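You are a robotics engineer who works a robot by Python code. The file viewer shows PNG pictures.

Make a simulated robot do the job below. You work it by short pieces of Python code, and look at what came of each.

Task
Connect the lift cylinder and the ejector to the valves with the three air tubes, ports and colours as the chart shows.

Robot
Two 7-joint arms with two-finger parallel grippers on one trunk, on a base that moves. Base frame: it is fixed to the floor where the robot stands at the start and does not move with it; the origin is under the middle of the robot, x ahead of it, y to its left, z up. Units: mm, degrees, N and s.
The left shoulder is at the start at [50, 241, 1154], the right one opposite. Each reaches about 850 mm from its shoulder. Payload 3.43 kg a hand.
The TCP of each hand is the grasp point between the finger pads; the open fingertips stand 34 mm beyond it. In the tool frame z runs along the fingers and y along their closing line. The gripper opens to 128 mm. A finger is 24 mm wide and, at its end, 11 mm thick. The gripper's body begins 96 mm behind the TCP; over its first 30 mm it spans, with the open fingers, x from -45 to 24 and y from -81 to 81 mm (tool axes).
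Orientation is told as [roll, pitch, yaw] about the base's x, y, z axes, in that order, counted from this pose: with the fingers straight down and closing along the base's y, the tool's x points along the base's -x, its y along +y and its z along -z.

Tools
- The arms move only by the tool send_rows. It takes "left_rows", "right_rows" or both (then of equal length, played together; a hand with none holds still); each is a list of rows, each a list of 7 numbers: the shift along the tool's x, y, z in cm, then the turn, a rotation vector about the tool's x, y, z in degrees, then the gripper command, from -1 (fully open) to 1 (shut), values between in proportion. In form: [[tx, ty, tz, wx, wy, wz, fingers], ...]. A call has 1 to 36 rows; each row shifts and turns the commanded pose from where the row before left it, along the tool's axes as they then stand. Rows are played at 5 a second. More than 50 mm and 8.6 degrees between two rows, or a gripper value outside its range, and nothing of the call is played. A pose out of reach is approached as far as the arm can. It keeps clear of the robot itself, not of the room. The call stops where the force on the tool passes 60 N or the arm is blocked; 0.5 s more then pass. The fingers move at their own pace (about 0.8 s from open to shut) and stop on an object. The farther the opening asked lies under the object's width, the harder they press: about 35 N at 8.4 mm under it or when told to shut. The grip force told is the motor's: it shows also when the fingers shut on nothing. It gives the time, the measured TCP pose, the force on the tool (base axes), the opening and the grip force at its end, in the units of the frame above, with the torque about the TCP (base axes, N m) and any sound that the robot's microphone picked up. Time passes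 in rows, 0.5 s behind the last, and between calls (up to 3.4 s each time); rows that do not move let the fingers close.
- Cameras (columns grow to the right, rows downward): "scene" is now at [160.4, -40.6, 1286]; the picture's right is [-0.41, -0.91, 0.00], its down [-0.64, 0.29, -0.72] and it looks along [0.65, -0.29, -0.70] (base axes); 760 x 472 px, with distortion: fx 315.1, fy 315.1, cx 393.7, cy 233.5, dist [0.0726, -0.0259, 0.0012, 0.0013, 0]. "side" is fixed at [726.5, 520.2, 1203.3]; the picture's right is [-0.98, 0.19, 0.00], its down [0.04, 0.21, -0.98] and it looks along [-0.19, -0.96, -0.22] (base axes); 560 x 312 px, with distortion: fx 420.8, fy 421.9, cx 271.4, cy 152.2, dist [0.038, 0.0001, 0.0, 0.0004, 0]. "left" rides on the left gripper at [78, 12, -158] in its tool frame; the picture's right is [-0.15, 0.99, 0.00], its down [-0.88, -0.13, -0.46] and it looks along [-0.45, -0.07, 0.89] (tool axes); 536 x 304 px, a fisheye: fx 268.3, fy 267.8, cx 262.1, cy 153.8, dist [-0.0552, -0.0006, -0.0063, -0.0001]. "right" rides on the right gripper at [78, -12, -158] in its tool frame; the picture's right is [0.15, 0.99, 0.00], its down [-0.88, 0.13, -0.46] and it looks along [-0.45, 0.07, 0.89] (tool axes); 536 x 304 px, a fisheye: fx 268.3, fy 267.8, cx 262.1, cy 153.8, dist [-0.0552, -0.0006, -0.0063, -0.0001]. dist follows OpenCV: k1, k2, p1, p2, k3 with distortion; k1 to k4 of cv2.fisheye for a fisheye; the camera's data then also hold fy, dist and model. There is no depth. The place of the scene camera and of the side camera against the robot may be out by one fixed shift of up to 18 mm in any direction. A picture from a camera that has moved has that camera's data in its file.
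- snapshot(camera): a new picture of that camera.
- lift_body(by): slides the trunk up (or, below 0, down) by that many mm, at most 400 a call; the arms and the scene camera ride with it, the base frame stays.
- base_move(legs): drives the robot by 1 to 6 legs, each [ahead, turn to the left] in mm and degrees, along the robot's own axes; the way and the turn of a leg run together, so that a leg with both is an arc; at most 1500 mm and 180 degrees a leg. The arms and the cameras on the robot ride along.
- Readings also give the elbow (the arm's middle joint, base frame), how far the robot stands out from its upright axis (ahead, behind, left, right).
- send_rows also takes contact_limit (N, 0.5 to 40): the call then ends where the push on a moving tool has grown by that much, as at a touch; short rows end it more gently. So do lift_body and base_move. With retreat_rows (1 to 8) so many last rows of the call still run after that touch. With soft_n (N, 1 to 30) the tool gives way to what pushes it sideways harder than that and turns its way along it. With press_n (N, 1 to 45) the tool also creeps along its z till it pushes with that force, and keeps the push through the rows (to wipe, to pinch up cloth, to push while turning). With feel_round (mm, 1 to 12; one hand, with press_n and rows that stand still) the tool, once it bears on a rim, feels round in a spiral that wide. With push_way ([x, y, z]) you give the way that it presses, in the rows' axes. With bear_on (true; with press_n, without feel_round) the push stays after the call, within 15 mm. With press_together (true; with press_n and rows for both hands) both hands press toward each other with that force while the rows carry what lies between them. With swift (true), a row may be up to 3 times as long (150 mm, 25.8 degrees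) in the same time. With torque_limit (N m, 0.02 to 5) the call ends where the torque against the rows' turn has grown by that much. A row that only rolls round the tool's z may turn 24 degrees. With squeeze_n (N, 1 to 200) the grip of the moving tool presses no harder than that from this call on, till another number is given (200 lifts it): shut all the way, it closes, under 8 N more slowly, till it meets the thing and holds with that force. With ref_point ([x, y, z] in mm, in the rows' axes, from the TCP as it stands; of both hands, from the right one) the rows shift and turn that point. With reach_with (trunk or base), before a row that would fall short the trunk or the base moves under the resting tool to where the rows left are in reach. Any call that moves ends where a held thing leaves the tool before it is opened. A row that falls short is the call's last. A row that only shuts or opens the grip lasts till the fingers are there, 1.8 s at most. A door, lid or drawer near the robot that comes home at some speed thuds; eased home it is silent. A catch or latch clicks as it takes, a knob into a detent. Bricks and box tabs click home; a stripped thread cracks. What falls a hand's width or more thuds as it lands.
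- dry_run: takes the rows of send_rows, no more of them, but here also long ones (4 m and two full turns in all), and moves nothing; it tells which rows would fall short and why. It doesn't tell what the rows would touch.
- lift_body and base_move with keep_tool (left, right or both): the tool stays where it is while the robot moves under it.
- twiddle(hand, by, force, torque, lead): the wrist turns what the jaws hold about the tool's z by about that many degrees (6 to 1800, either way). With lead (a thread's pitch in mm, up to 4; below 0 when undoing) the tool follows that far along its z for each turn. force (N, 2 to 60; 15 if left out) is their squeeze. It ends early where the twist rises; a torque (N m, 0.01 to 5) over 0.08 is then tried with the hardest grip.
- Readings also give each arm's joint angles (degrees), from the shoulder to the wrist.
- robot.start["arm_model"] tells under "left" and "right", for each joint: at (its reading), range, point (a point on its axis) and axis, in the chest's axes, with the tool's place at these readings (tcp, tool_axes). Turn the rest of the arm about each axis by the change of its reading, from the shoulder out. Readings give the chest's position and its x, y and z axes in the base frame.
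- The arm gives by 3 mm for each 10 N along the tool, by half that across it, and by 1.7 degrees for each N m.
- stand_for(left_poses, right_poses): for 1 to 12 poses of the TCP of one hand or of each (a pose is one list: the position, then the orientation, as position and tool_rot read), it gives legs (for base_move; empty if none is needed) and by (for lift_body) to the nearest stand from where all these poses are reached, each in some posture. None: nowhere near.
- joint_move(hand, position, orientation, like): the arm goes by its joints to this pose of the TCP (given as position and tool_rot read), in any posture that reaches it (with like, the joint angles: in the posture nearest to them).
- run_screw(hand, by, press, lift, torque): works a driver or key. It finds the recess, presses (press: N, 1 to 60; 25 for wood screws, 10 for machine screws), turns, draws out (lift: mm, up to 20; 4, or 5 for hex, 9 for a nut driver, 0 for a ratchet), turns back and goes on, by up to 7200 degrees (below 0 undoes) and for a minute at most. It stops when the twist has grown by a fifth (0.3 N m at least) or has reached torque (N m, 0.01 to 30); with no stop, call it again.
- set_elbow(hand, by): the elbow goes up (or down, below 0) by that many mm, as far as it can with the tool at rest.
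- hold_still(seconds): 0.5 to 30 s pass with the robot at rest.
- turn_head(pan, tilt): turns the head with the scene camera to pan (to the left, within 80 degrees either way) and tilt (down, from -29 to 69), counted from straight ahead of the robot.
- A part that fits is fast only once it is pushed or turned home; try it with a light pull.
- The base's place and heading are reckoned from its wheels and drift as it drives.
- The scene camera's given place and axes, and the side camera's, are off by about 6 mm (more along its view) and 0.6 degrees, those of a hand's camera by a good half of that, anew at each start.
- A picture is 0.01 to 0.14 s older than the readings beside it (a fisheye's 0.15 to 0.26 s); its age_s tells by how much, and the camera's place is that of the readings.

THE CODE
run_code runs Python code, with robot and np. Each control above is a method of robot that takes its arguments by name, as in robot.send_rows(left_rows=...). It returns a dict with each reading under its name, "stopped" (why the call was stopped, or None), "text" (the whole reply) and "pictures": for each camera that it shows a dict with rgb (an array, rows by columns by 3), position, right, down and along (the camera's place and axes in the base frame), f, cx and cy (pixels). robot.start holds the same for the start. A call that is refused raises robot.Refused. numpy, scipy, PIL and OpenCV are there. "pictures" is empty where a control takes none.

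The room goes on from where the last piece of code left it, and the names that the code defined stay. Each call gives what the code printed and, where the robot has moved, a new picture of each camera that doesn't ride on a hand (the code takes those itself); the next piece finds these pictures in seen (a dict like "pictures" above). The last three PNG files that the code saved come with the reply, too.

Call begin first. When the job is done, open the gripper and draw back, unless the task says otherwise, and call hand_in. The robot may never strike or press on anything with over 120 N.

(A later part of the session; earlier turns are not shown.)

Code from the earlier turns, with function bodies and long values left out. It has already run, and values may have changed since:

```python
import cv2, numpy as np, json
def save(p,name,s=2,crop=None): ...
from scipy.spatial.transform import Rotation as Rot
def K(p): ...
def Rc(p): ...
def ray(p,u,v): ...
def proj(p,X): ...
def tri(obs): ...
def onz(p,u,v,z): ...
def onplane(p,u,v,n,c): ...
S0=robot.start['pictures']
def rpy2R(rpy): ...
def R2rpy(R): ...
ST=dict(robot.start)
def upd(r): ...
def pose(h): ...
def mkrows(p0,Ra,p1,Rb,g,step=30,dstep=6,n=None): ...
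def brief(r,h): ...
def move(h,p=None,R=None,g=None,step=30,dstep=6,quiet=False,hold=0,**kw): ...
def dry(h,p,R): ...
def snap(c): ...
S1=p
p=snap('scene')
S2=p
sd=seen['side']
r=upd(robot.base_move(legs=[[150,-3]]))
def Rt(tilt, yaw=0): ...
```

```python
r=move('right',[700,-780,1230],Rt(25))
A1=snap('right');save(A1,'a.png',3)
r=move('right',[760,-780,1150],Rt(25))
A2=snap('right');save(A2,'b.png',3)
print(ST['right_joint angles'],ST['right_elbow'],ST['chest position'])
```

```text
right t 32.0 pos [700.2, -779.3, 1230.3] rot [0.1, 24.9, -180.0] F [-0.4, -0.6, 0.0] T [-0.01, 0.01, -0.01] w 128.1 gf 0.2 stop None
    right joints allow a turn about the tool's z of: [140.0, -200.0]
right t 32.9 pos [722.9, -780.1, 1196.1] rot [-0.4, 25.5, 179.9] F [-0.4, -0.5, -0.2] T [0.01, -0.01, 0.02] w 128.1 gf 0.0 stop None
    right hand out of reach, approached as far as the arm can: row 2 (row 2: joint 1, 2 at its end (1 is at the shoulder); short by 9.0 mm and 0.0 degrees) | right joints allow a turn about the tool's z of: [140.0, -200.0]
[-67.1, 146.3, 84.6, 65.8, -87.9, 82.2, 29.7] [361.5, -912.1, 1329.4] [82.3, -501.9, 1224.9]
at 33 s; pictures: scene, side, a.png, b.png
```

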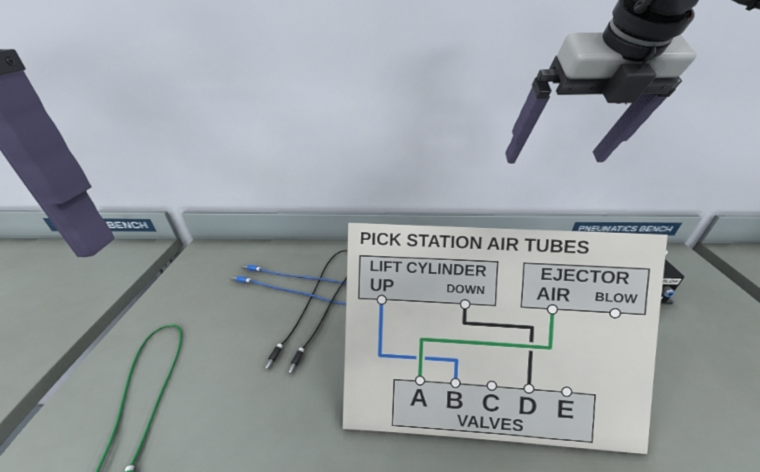

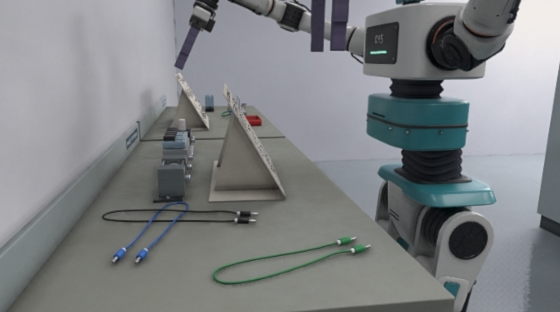

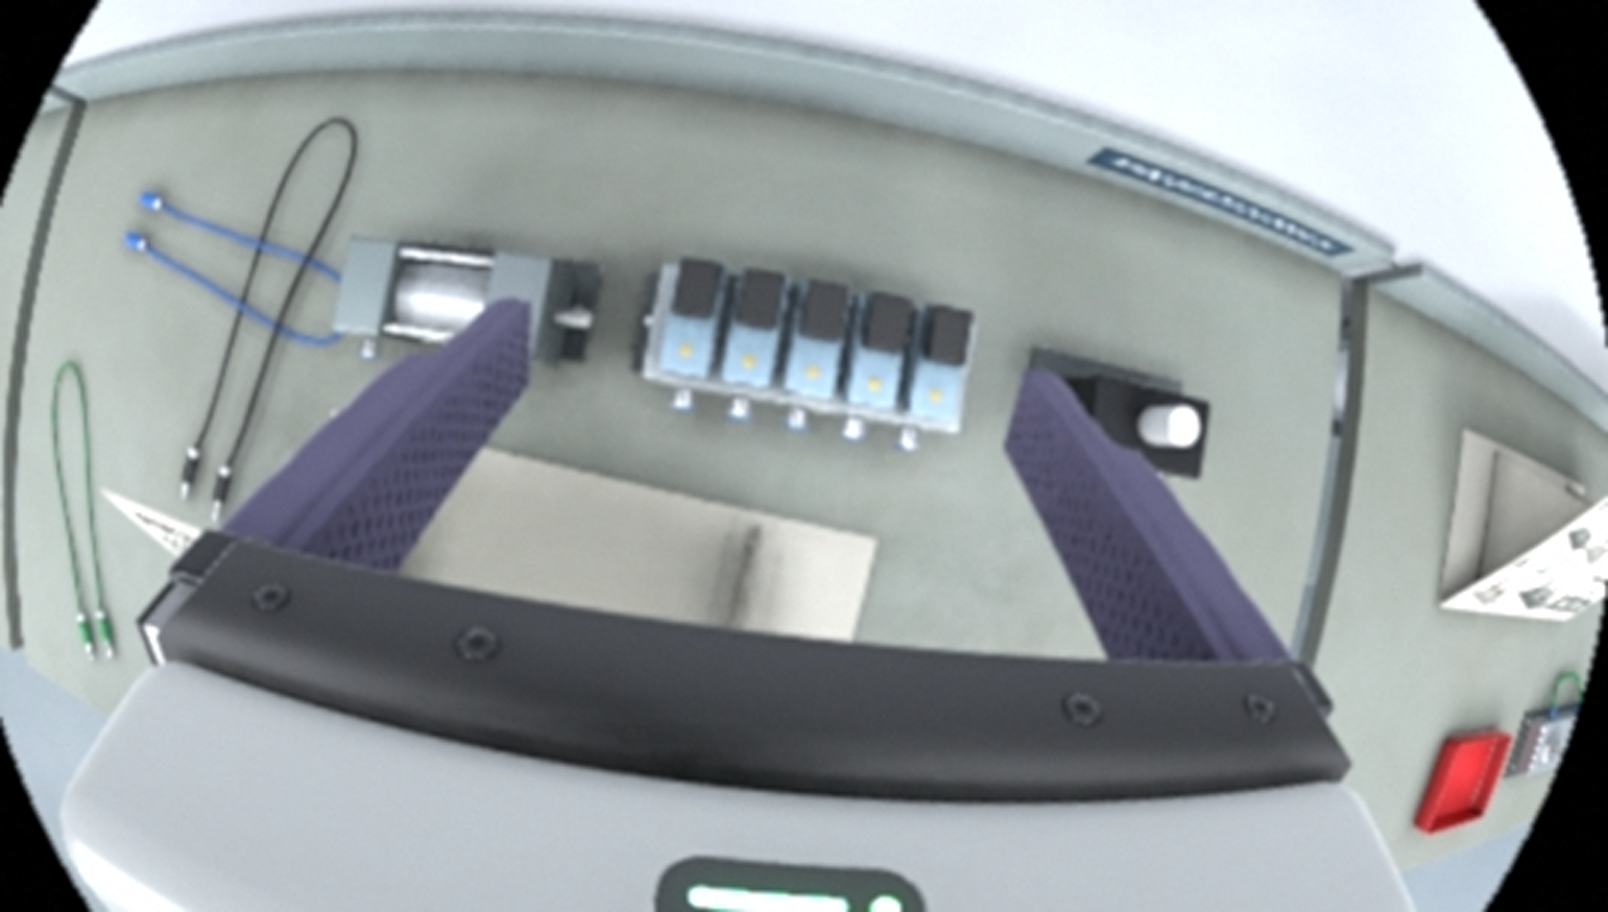

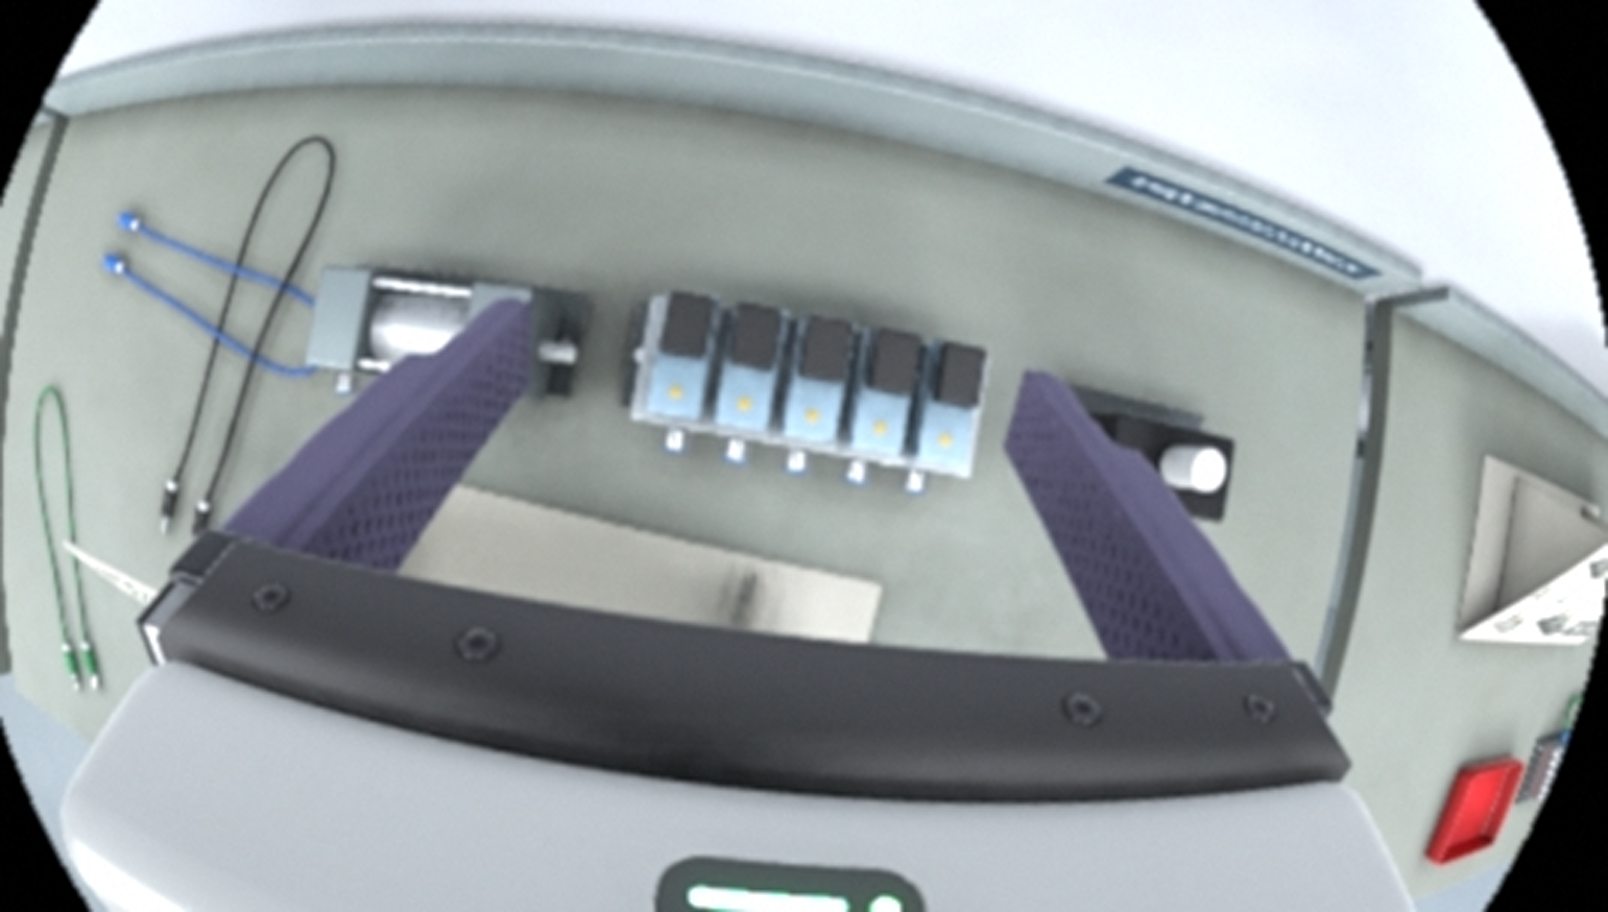

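```python
AM=robot.start['arm_model']
def fk(h,q,chest=None,axes=None):
    m=AM[h];chest=np.array(ST['chest position'] if chest is None else chest,float)
    C=np.array(ST['chest axes'] if axes is None else axes,float).T
    R=np.eye(3);t=np.zeros(3);pts=[]
    for i in range(7):
        p=np.array(m['point'][i]);a=np.array(m['axis'][i]);a=a/np.linalg.norm(a)
        pts.append(R@p+t)
        Ri=Rot.from_rotvec(a*np.radians(q[i]-m['at'][i])).as_matrix()
        t=t+R@(p-Ri@p);R=R@Ri
    tcp=R@np.array(m['tcp'])+t;Rt_=R@np.array(m['tool_axes']).T
    return C@tcp+chest,C@Rt_,np.array(pts)@C.T+chest
for h in ('left','right'):
    p,R,pts=fk(h,ST[h+'_joint angles']);print(p,R2rpy(R),ST[h+'_position'],ST[h+'_tool_rot'],pts[3],ST[h+'_elbow'])
for n,(u,v) in dict(A=(683,408),B=(738,418),C=(796,429),D=(853,439),E=(908,449),UP=(366,359)).items():
    print(n,onz(A1,u/3,v/3,900))
for n,(u,v) in dict(baseR=(877,540),base=(485,447),rib=(755,525)).items():
    print(n,onz(A1,u/3,v/3,870))
r=move('right',[600,-850,1250],Rt(25))
r=move('right',[480,-850,1250],Rt(10))
print(ST['right_joint angles'],ST['left_joint angles'])
```

```text
[ 464.9 -221.7 1239.3] [  0.    0.4 176.9] [462.9, -222.6, 1240.0] [0.1, 0.5, 176.8] [ 260.8  -20.8 1379.7] [260.0, -22.5, 1381.8]
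[ 722.9 -781.1 1194.7] [ -0.3  25.5 179.9] [722.9, -780.1, 1196.1] [-0.4, 25.5, 179.9] [ 362.2 -911.8 1328. ] [361.5, -912.1, 1329.4]
A [ 711.9 -732.1  900. ]
B [ 710.1 -767.4  900. ]
C [ 708.  -804.6  900. ]
D [ 706.6 -841.5  900. ]
E [ 705. -878.  900.]
UP [ 719.2 -505.4  900. ]
baseR [ 640.6 -872.   870. ]
base [ 668.7 -595.1  870. ]
rib [ 640.7 -788.   870. ]
right t 34.5 pos [599.9, -852.7, 1250.3] rot [0.2, 25.2, -179.8] F [-0.6, -0.3, 0.0] T [-0.01, 0.01, -0.02] w 128.1 gf 0.1 stop None
    right joints allow a turn about the tool's z of: [140.0, -200.0]
right t 35.7 pos [480.8, -849.3, 1251.6] rot [0.1, 9.9, 179.7] F [0.0, -0.1, 1.0] T [0.0, 0.01, 0.01] w 128.1 gf 0.1 stop None
    right joints allow a turn about the tool's z of: [140.0, -210.0]
[-37.8, 120.4, 72.6, 99.5, -65.8, 105.4, 37.8] [148.4, 56.0, -115.7, 103.2, -54.6, 106.4, 44.7]
at 36 s; pictures: scene, side
```

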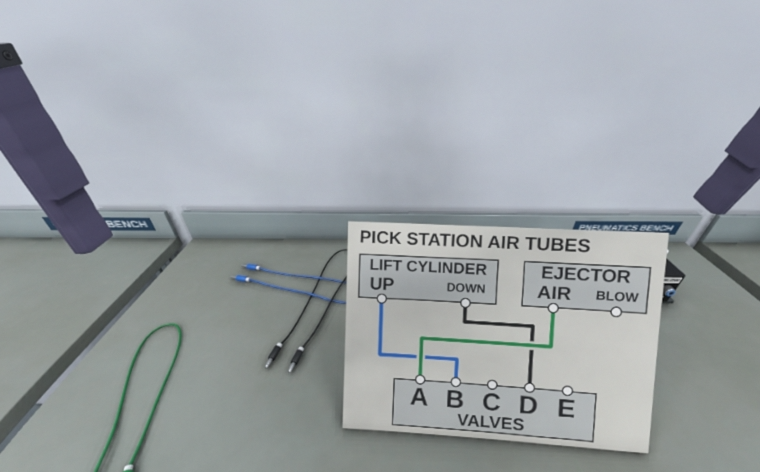

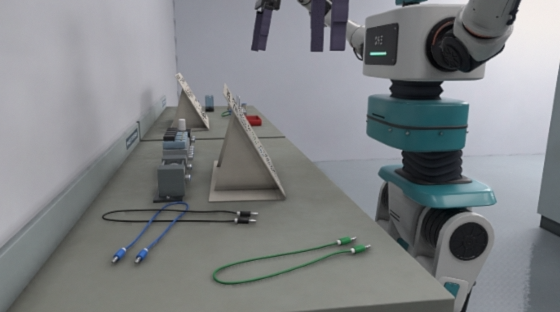

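```python
from scipy.optimize import least_squares
def ik(h,p,R,q0,chest=None,axes=None,wq=0.02,elbow_up=0.0):
    rg=np.array(AM[h]['range']);q0=np.clip(np.array(q0,float),rg[:,0]+2.1,rg[:,1]-2.1)
    def f(q):
        pp,RR,pts=fk(h,q,chest,axes)
        return np.r_[pp-p,np.degrees(Rot.from_matrix(RR@R.T).as_rotvec())*4,wq*(q-q0),elbow_up*(pts[3][2]-1600)]
    s=least_squares(f,q0,bounds=(rg[:,0]+2,rg[:,1]-2))
    return s.x,np.linalg.norm(f(s.x)[:6]),fk(h,s.x,chest,axes)[2]
r=move('right',[380,-1020,1230],Rt(10,-30))
q=ST['right_joint angles'];print(q,ST['right_elbow'])
p,R=pose('right')
q2,e,pts=ik('right',p,R,[q[0]+180,180-q[1],q[2]-180,*q[3:]]);print(q2,e,pts[3])
try:
    r=upd(robot.joint_move(hand='right',position=list(p),orientation=ST['right_tool_rot'],like=list(map(float,q2))));brief(r,'right');print(r['right_joint angles'])
except robot.Refused as e: print('refused',e)
```

```text
right t 37.6 pos [380.5, -1017.8, 1229.4] rot [-0.3, 9.9, 150.2] F [0.2, 0.3, 0.9] T [-0.01, 0.03, 0.01] w 128.1 gf 0.1 stop None
    right joints allow a turn about the tool's z of: [150.0, -210.0]
[20.3, 101.2, 17.1, 102.3, -76.2, 116.0, 41.8] [102.9, -1049.1, 1291.4]
[ 168.    78.4 -134.3   98.1  -78.8  113.    42.9] 44.53743580447372 [  136.8 -1047.3  1294.6]
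right t 38.9 pos [381.8, -1018.9, 1230.0] rot [-0.4, 9.8, 150.1] F [-0.5, 0.5, 0.1] T [0.01, 0.01, 0.02] w 128.1 gf 0.0 stop None
[25.3, 123.4, -6.8, 102.1, -60.3, 94.5, 33.0]
at 39 s; pictures: scene, side
```

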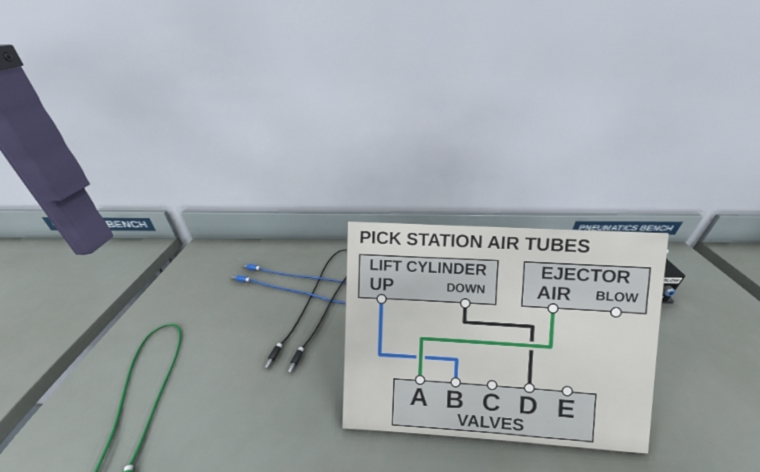

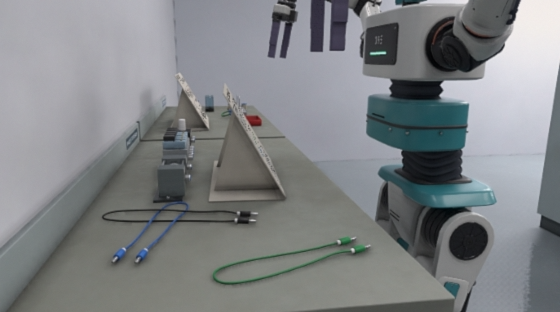

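```python
for p,R in [([480,-950,1240],Rt(25,0)),([480,-950,1240],Rt(35,-10)),([450,-1000,1240],Rt(40,-20))]:
    q2,e,pts=ik('right',np.array(p,float),R,[135,55,-110,100,-65,90,35]);print(q2,e,pts[3])
p,R=[480,-950,1240],Rt(35,-10)
q2,e,pts=ik('right',np.array(p,float),R,[135,55,-110,100,-65,90,35])
r=move('right',p,R);print(r['right_joint angles'])
try:
    r=upd(robot.joint_move(hand='right',position=list(map(float,p)),orientation=list(map(float,R2rpy(R))),like=list(map(float,q2))));brief(r,'right');print(r['right_joint angles'],r['right_elbow'])
except robot.Refused as e: print('refused',e)
```

```text
[ 144.8   79.6 -105.8  105.   -80.3  101.2   23.4] 0.0040432812545799475 [  154.9 -1048.3  1280.7]
[ 144.7   85.  -103.3  115.9  -89.2   97.3   36.5] 0.00625881147693737 [  137.8 -1053.2  1258.1]
[144.   93.6 -98.3 120.1 -97.3 101.4  38.7] 0.00772841151331024 [  109.6 -1055.4  1221.4]
right t 40.7 pos [478.9, -947.2, 1238.7] rot [0.1, 35.1, 170.2] F [0.2, -0.4, 0.5] T [0.01, 0.02, 0.01] w 128.1 gf 0.1 stop None
    right joints allow a turn about the tool's z of: [150.0, -200.0]
[24.3, 117.2, 1.4, 116.9, -73.6, 71.5, 33.3]
right t 45.2 pos [480.4, -949.3, 1240.4] rot [0.0, 34.9, 170.3] F [-0.3, -0.3, -0.1] T [-0.01, -0.05, 0.0] w 128.1 gf 0.1 stop None
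[135.1, 85.5, -94.0, 116.4, -89.9, 97.5, 36.4] [138.9, -1056.3, 1257.9]
at 45 s; pictures: scene, side
```

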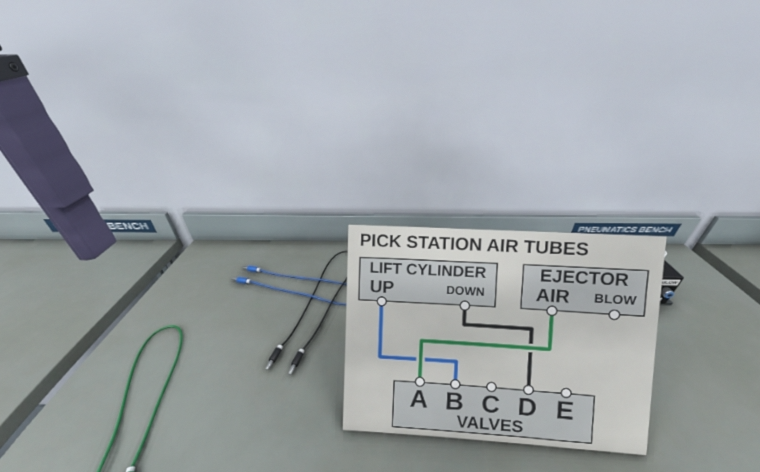

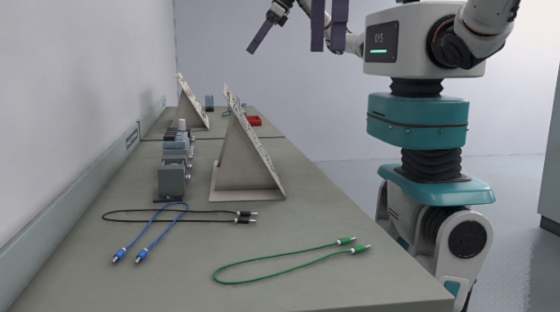

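```python
r=move('right',[560,-1040,1130],Rt(55,10));print(r['right_joint angles'],r['right_elbow'])
A3=snap('right');save(A3,'a.png',3)
r=move('right',[640,-1000,1090],Rt(55,40));print(r['right_joint angles'],r['right_elbow'])
A4=snap('right');save(A4,'b.png',3)
r=upd(robot.turn_head(pan=-35,tilt=25))
```

```text
right t 47.0 pos [561.9, -1042.5, 1130.7] rot [0.0, 55.0, -170.3] F [-0.5, 0.0, 0.3] T [-0.03, -0.02, -0.04] w 128.1 gf 0.1 stop None
    right joints allow a turn about the tool's z of: [180.0, -150.0]
[121.6, 100.6, -109.7, 102.2, -82.0, 48.3, -13.2] [77.7, -1053.5, 1205.0]
right t 48.7 pos [637.6, -999.1, 1088.4] rot [0.1, 55.1, -139.8] F [0.1, 0.1, -1.0] T [0.0, 0.04, -0.02] w 128.1 gf 0.0 stop None
    right joints allow a turn about the tool's z of: [250.0, -100.0]
[111.1, 75.1, -119.8, 68.2, -29.9, 55.0, -71.8] [201.8, -1046.5, 1256.2]
at 50 s; pictures: scene, side, a.png, b.png
```

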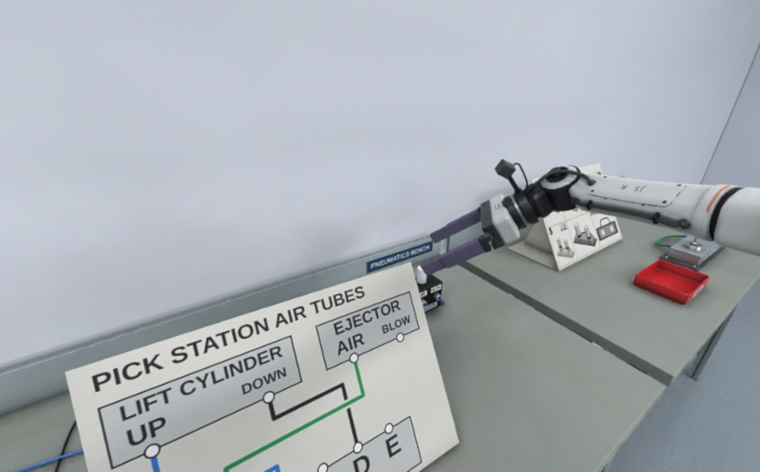

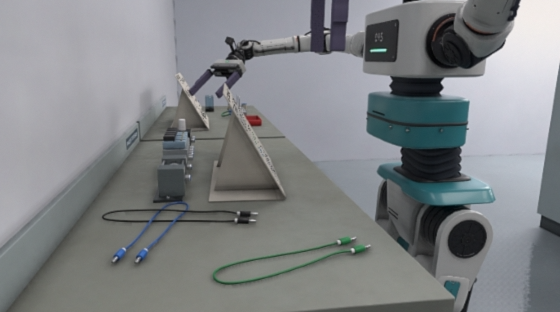

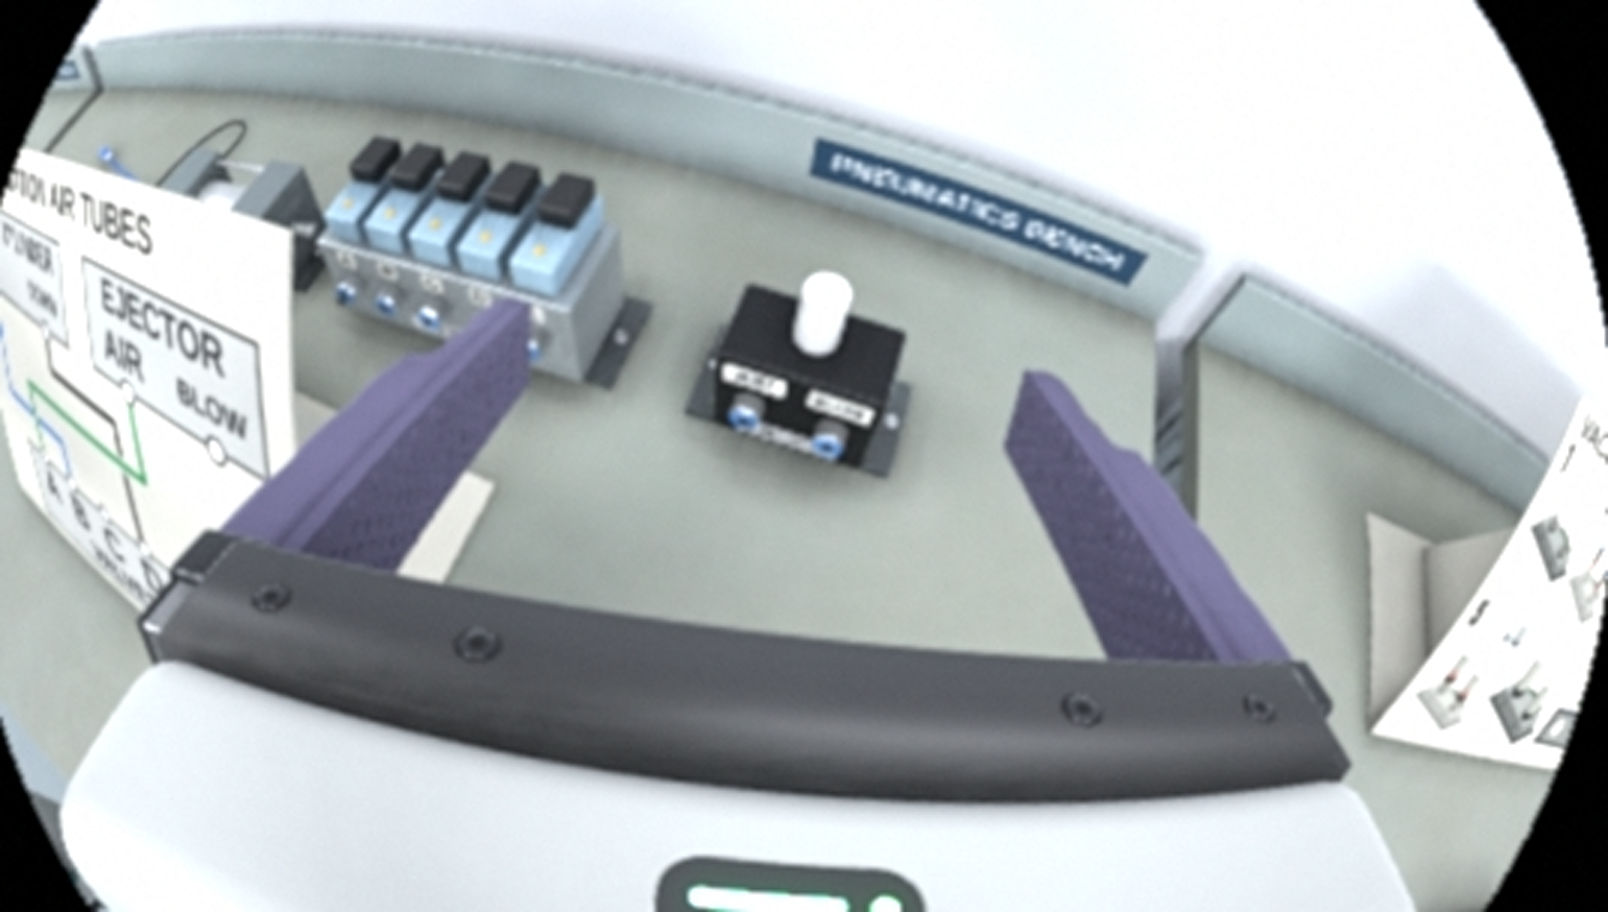

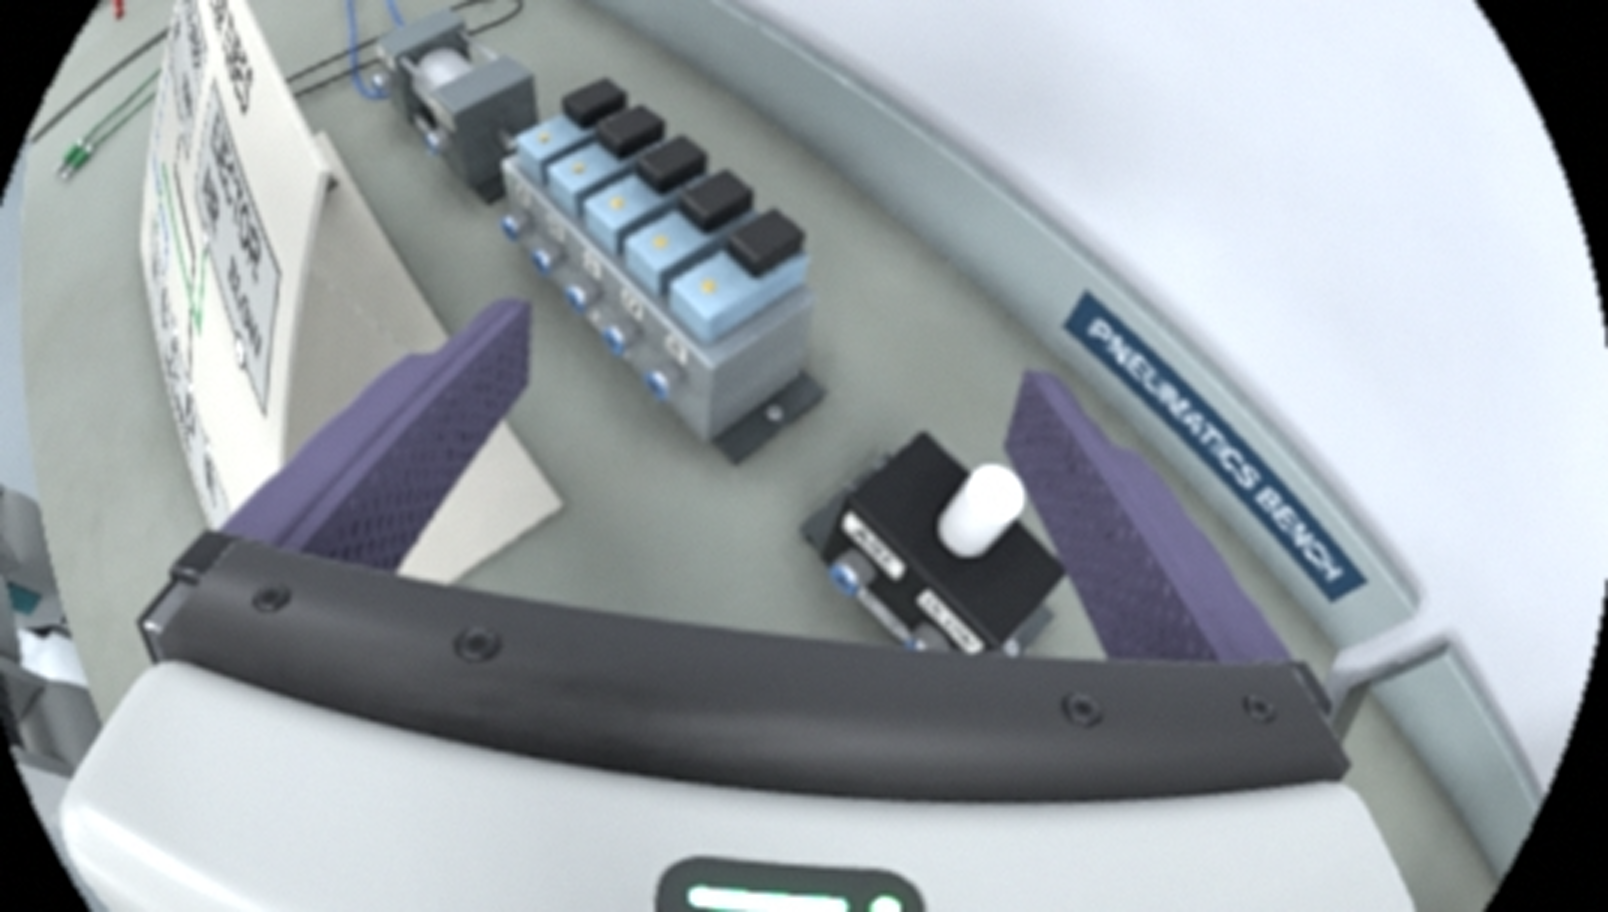

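```python
def T(name,*obs):
    X,e=tri([(p,(u+.5)/3-.5,(v+.5)/3-.5) for p,u,v in obs]);print(name,X,e);return X
T('A',(A1,683,408),(A2,674,449),(A3,344,295),(A4,511,227))
T('B',(A1,738,418),(A2,735,459),(A3,384,306),(A4,540,260))
T('C',(A1,796,429),(A2,795,470),(A3,427,319),(A4,575,297))
T('D',(A1,853,439),(A2,856,480),(A4,613,338))
T('E',(A1,908,449),(A2,915,490),(A4,656,383))
T('AIR',(A3,743,418),(A4,845,577))
T('baseR',(A1,877,540),(A2,882,585),(A3,494,484),(A4,562,502))
T('chartTR',(A3,293,228),(A4,326,170))
T('sil',(A1,1182,426),(A2,1207,469),(A3,826,288),(A4,996,490))
T('dotE',(A1,935,395),(A2,945,440),(A3,540,250),(A4,709,287))
T('dotA',(A1,685,351),(A2,676,393),(A3,348,204),(A4,545,139))
T('UP',(A1,366,359),(A2,342,393),(A4,376,82))
T('footE',(A3,612,389),(A4,738,464))
S3=seen['scene']
print(tri([(S3,411,262),(S2,629.5,187.5),(S1,486.5,154.5)]))
```

```text
A [ 710.5 -731.   905.6] [1.9 1.7 1.2 3.3]
B [ 709.  -766.4  906.2] [1.5 2.4 0.9 3.9]
C [ 707.3 -802.5  906.9] [1.5 2.1 0.7 3.3]
D [ 706.  -838.5  908.3] [1.5 2.3 3.6]
E [ 704.7 -874.5  908.1] [1.3 2.2 3.4]
AIR [  697.4 -1007.4   908.8] [1.2 1.2]
baseR [ 638.3 -872.9  857.5] [1.6 2.  1.  3.2]
chartTR [ 592.6 -877.5 1124. ] [1.2 1.2]
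sil [  742.5 -1032.5   977.6] [0.8 0.3 1.1 2.1]
dotE [ 736.4 -875.5  958.5] [1.8 0.9 0.7 3.3]
dotA [ 741.2 -732.1  958.8] [2.  1.5 0.8 3.8]
UP [ 717.5 -509.   908.7] [2.1 2.5 4.1]
footE [ 718.5 -919.8  864.6] [1.4 1.4]
(array([ 584.6, -875.4, 1133.6]), array([1.4, 1.1, 1.4]))
at 50 s; pictures: none, as the robot has not moved
```

```python
r=move('right',[520,-1020,1200],Rt(45,10))
r=move('right',[420,-900,1220],Rt(30,10));print(r['right_joint angles'],r['right_elbow'],r['stands out'])
r=move('left',[470,-230,1250],Rt(20,-3));print(r['left_joint angles'],r['left_elbow'],r['stands out'])
r=upd(robot.base_move(legs=[[-110,0]]));print(r['robot x, y, heading'],r['stopped'])
r=upd(robot.base_move(legs=[[0,-89.5]]));print(r['robot x, y, heading'],r['stopped'],r['left_position'],r['stands out'])
r=upd(robot.turn_head(pan=70,tilt=45))
save(snap('side'),'a.png',3)
save(snap('left'),'b.png',3)
```

```text
right t 51.8 pos [519.5, -1020.4, 1200.7] rot [-0.1, 45.3, -170.3] F [-0.5, 0.2, 0.7] T [0.01, -0.01, -0.01] w 128.1 gf 0.1 stop None
    right joints allow a turn about the tool's z of: [170.0, -160.0]
right t 53.6 pos [420.1, -899.5, 1218.8] rot [0.2, 29.7, -169.9] F [0.5, 0.4, -0.4] T [0.03, 0.0, 0.0] w 128.1 gf 0.1 stop None
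    right joints allow a turn about the tool's z of: [140.0, -190.0]
[137.5, 91.1, -91.3, 123.8, -75.5, 100.9, 23.9] [118.0, -1055.4, 1234.1] [468.0, 280.0, 559.0, 613.0]
left t 54.8 pos [471.5, -228.7, 1250.1] rot [0.1, 19.9, 177.0] F [1.4, 0.0, 0.7] T [0.0, -0.01, 0.02] w 127.9 gf 0.1 stop None
    left joints allow a turn about the tool's z of: [220.0, -120.0]
[153.5, 63.8, -111.6, 117.0, -65.4, 97.7, 51.0] [228.3, 0.5, 1355.4] [411.0, 280.0, 579.0, 613.0]
[-32.0, -499.6, -2.6] None
[-27.6, -496.6, -93.6] None [239.0, -890.5, 1250.2] [411.0, 280.0, 579.0, 612.0]
at 63 s; pictures: scene, side, a.png, b.png
```

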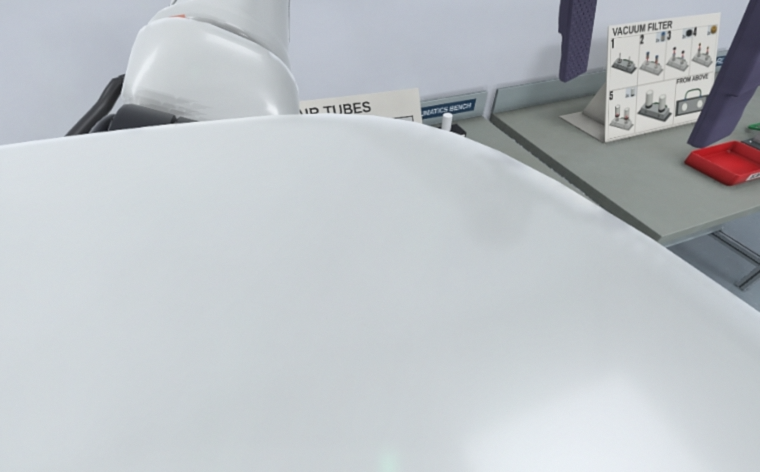

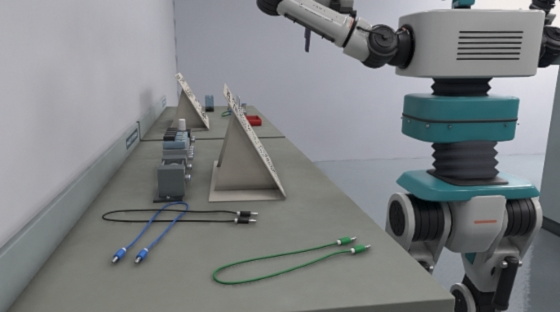

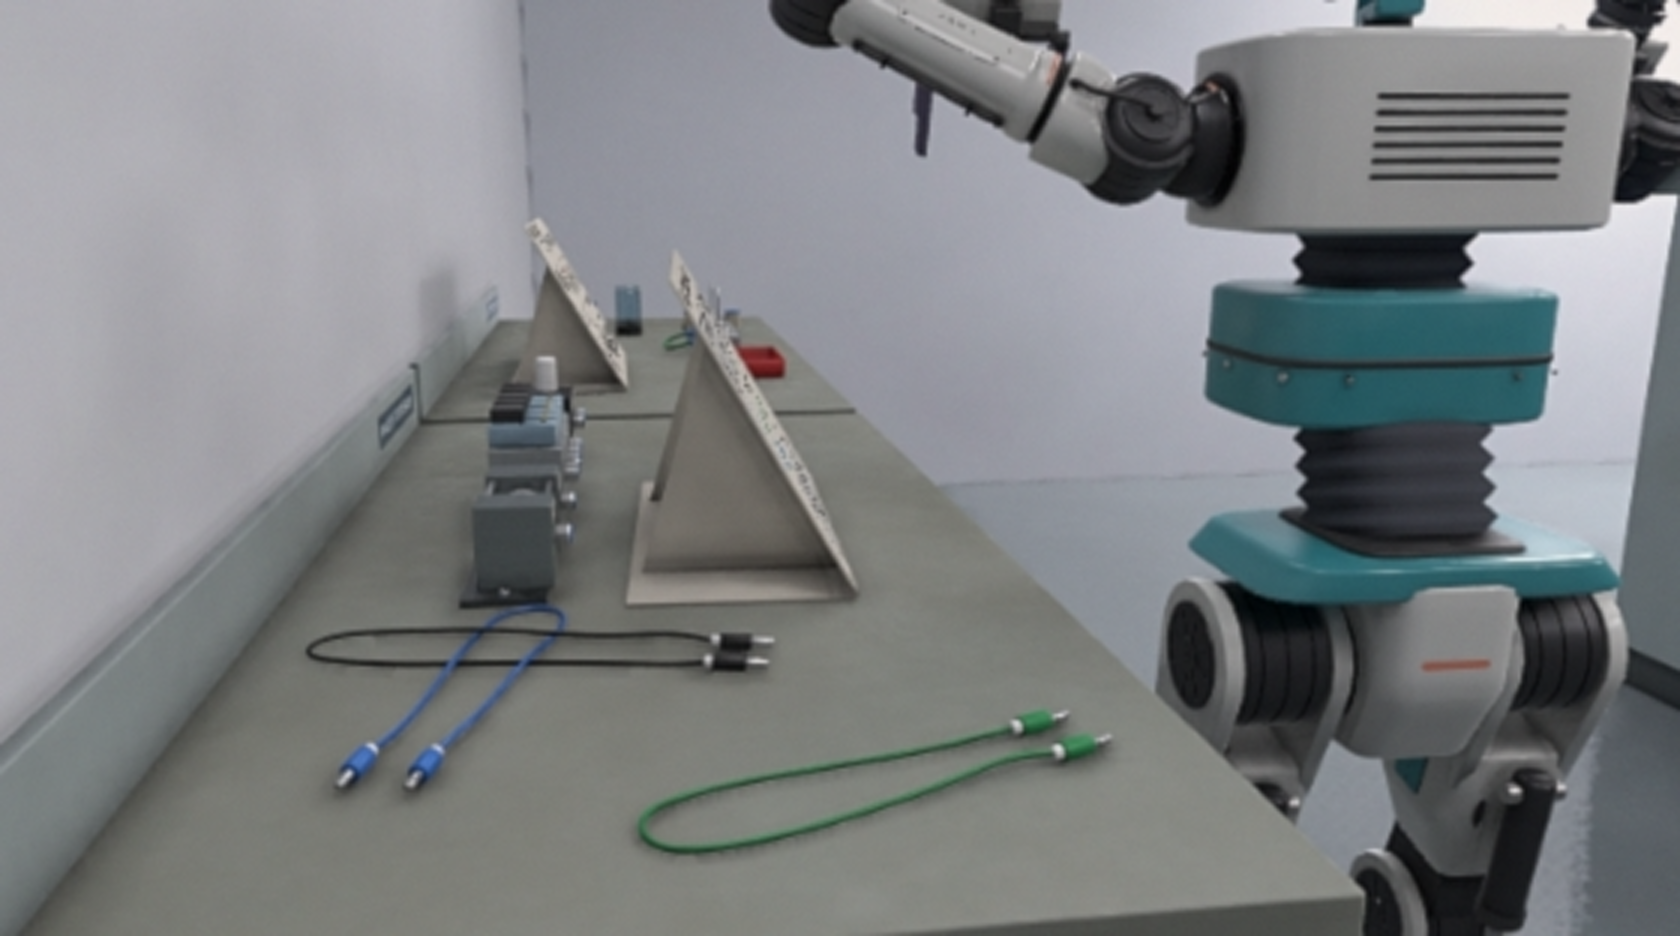

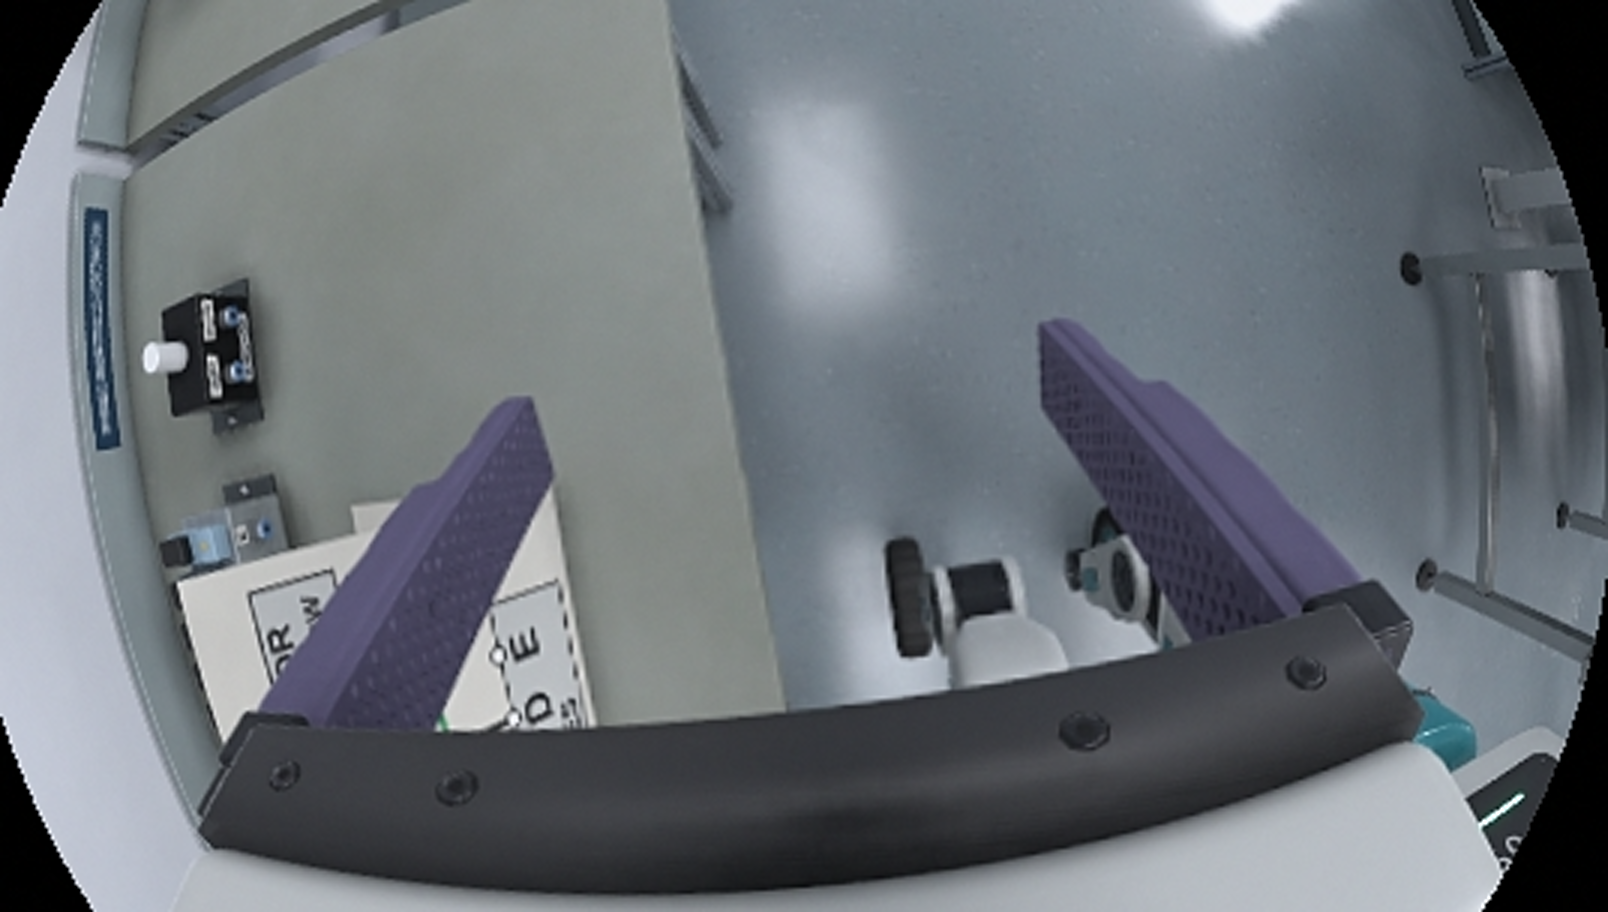

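```python
B1=snap('left');sd=snap('side')
print(proj(B1,[697.4,-1007.4,908.8])*3,onz(B1,235/3,372/3,908.8))
for uv in [(665,10),(720,300),(785,705)]:
    print('edge',onz(B1,uv[0]/3,uv[1]/3,858))
for uv in [(1158,660),(1190,545),(1205,350),(1188,215),(1628,660),(1620,578)]:
    print(uv,onplane(sd,uv[0]/3,uv[1]/3,[0,1,0],-540),onplane(sd,uv[0]/3,uv[1]/3,[0,1,0],-450))
for uv in [(1358,887),(1155,692),(940,487)]:
    print('edge side',onz(sd,uv[0]/3,uv[1]/3,858))
for n,uv in dict(b1=(358,763),b2=(426,766),k1=(736,641),k2=(728,661),g1=(1035,721),g2=(1077,747)).items():
    print(n,onz(sd,uv[0]/3,uv[1]/3,865))
print('wheel',onz(B1,885/3,600/3,100))
```

```text
[237.6 379.1] [  699.3 -1014.1   908.8]
edge [  287.9 -1205.1   858. ]
edge [ 290.7 -966.   858. ]
edge [ 308.1 -658.   858. ]
(1158, 660) [ 180.9 -540.   749.2] [ 227.3 -450.   787.7]
(1190, 545) [ 155.5 -540.   862.3] [ 204.  -450.   891.2]
(1205, 350) [ 153.7 -540.  1047. ] [ 202.3 -450.  1060.3]
(1188, 215) [ 179.1 -540.  1167.8] [ 225.5 -450.  1170.9]
(1628, 660) [-337.4 -540.   712.2] [-247.1 -450.   753.9]
(1620, 578) [-314.5 -540.   801.7] [-226.2 -450.   835.8]
edge side [351.2  11.  858. ]
edge side [ 340.3 -231.9  858. ]
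edge side [ 316.2 -820.7  858. ]
b1 [ 856.4 -210.9  865. ]
b2 [ 816.9 -198.7  865. ]
k1 [ 611.5 -364.4  865. ]
k2 [ 622.4 -326.1  865. ]
g1 [ 443.8 -187.9  865. ]
g2 [ 432.3 -147.8  865. ]
wheel [ 207.5 -486.5  100. ]
at 63 s; pictures: none, as the robot has not moved
```

```python
r=upd(robot.base_move(legs=[[0,-11.3],[-280,0]]));print(r['robot x, y, heading'],r['stopped'])
hd=r['robot x, y, heading'][2]
r=upd(robot.base_move(legs=[[0,-92.4-hd]]));print(r['robot x, y, heading'],r['stopped'],r['left_position'],r['left_tool_rot'])
r=upd(robot.turn_head(pan=45,tilt=25))
save(snap('side'),'a.png',3)
B2=snap('left');save(B2,'b.png',3)
```

```text
[44.6, -235.8, -105.2] None
[44.9, -237.1, -92.5] None [318.5, -625.0, 1250.2] [0.0, 20.0, 87.3]
at 68 s; pictures: scene, side, a.png, b.png
```

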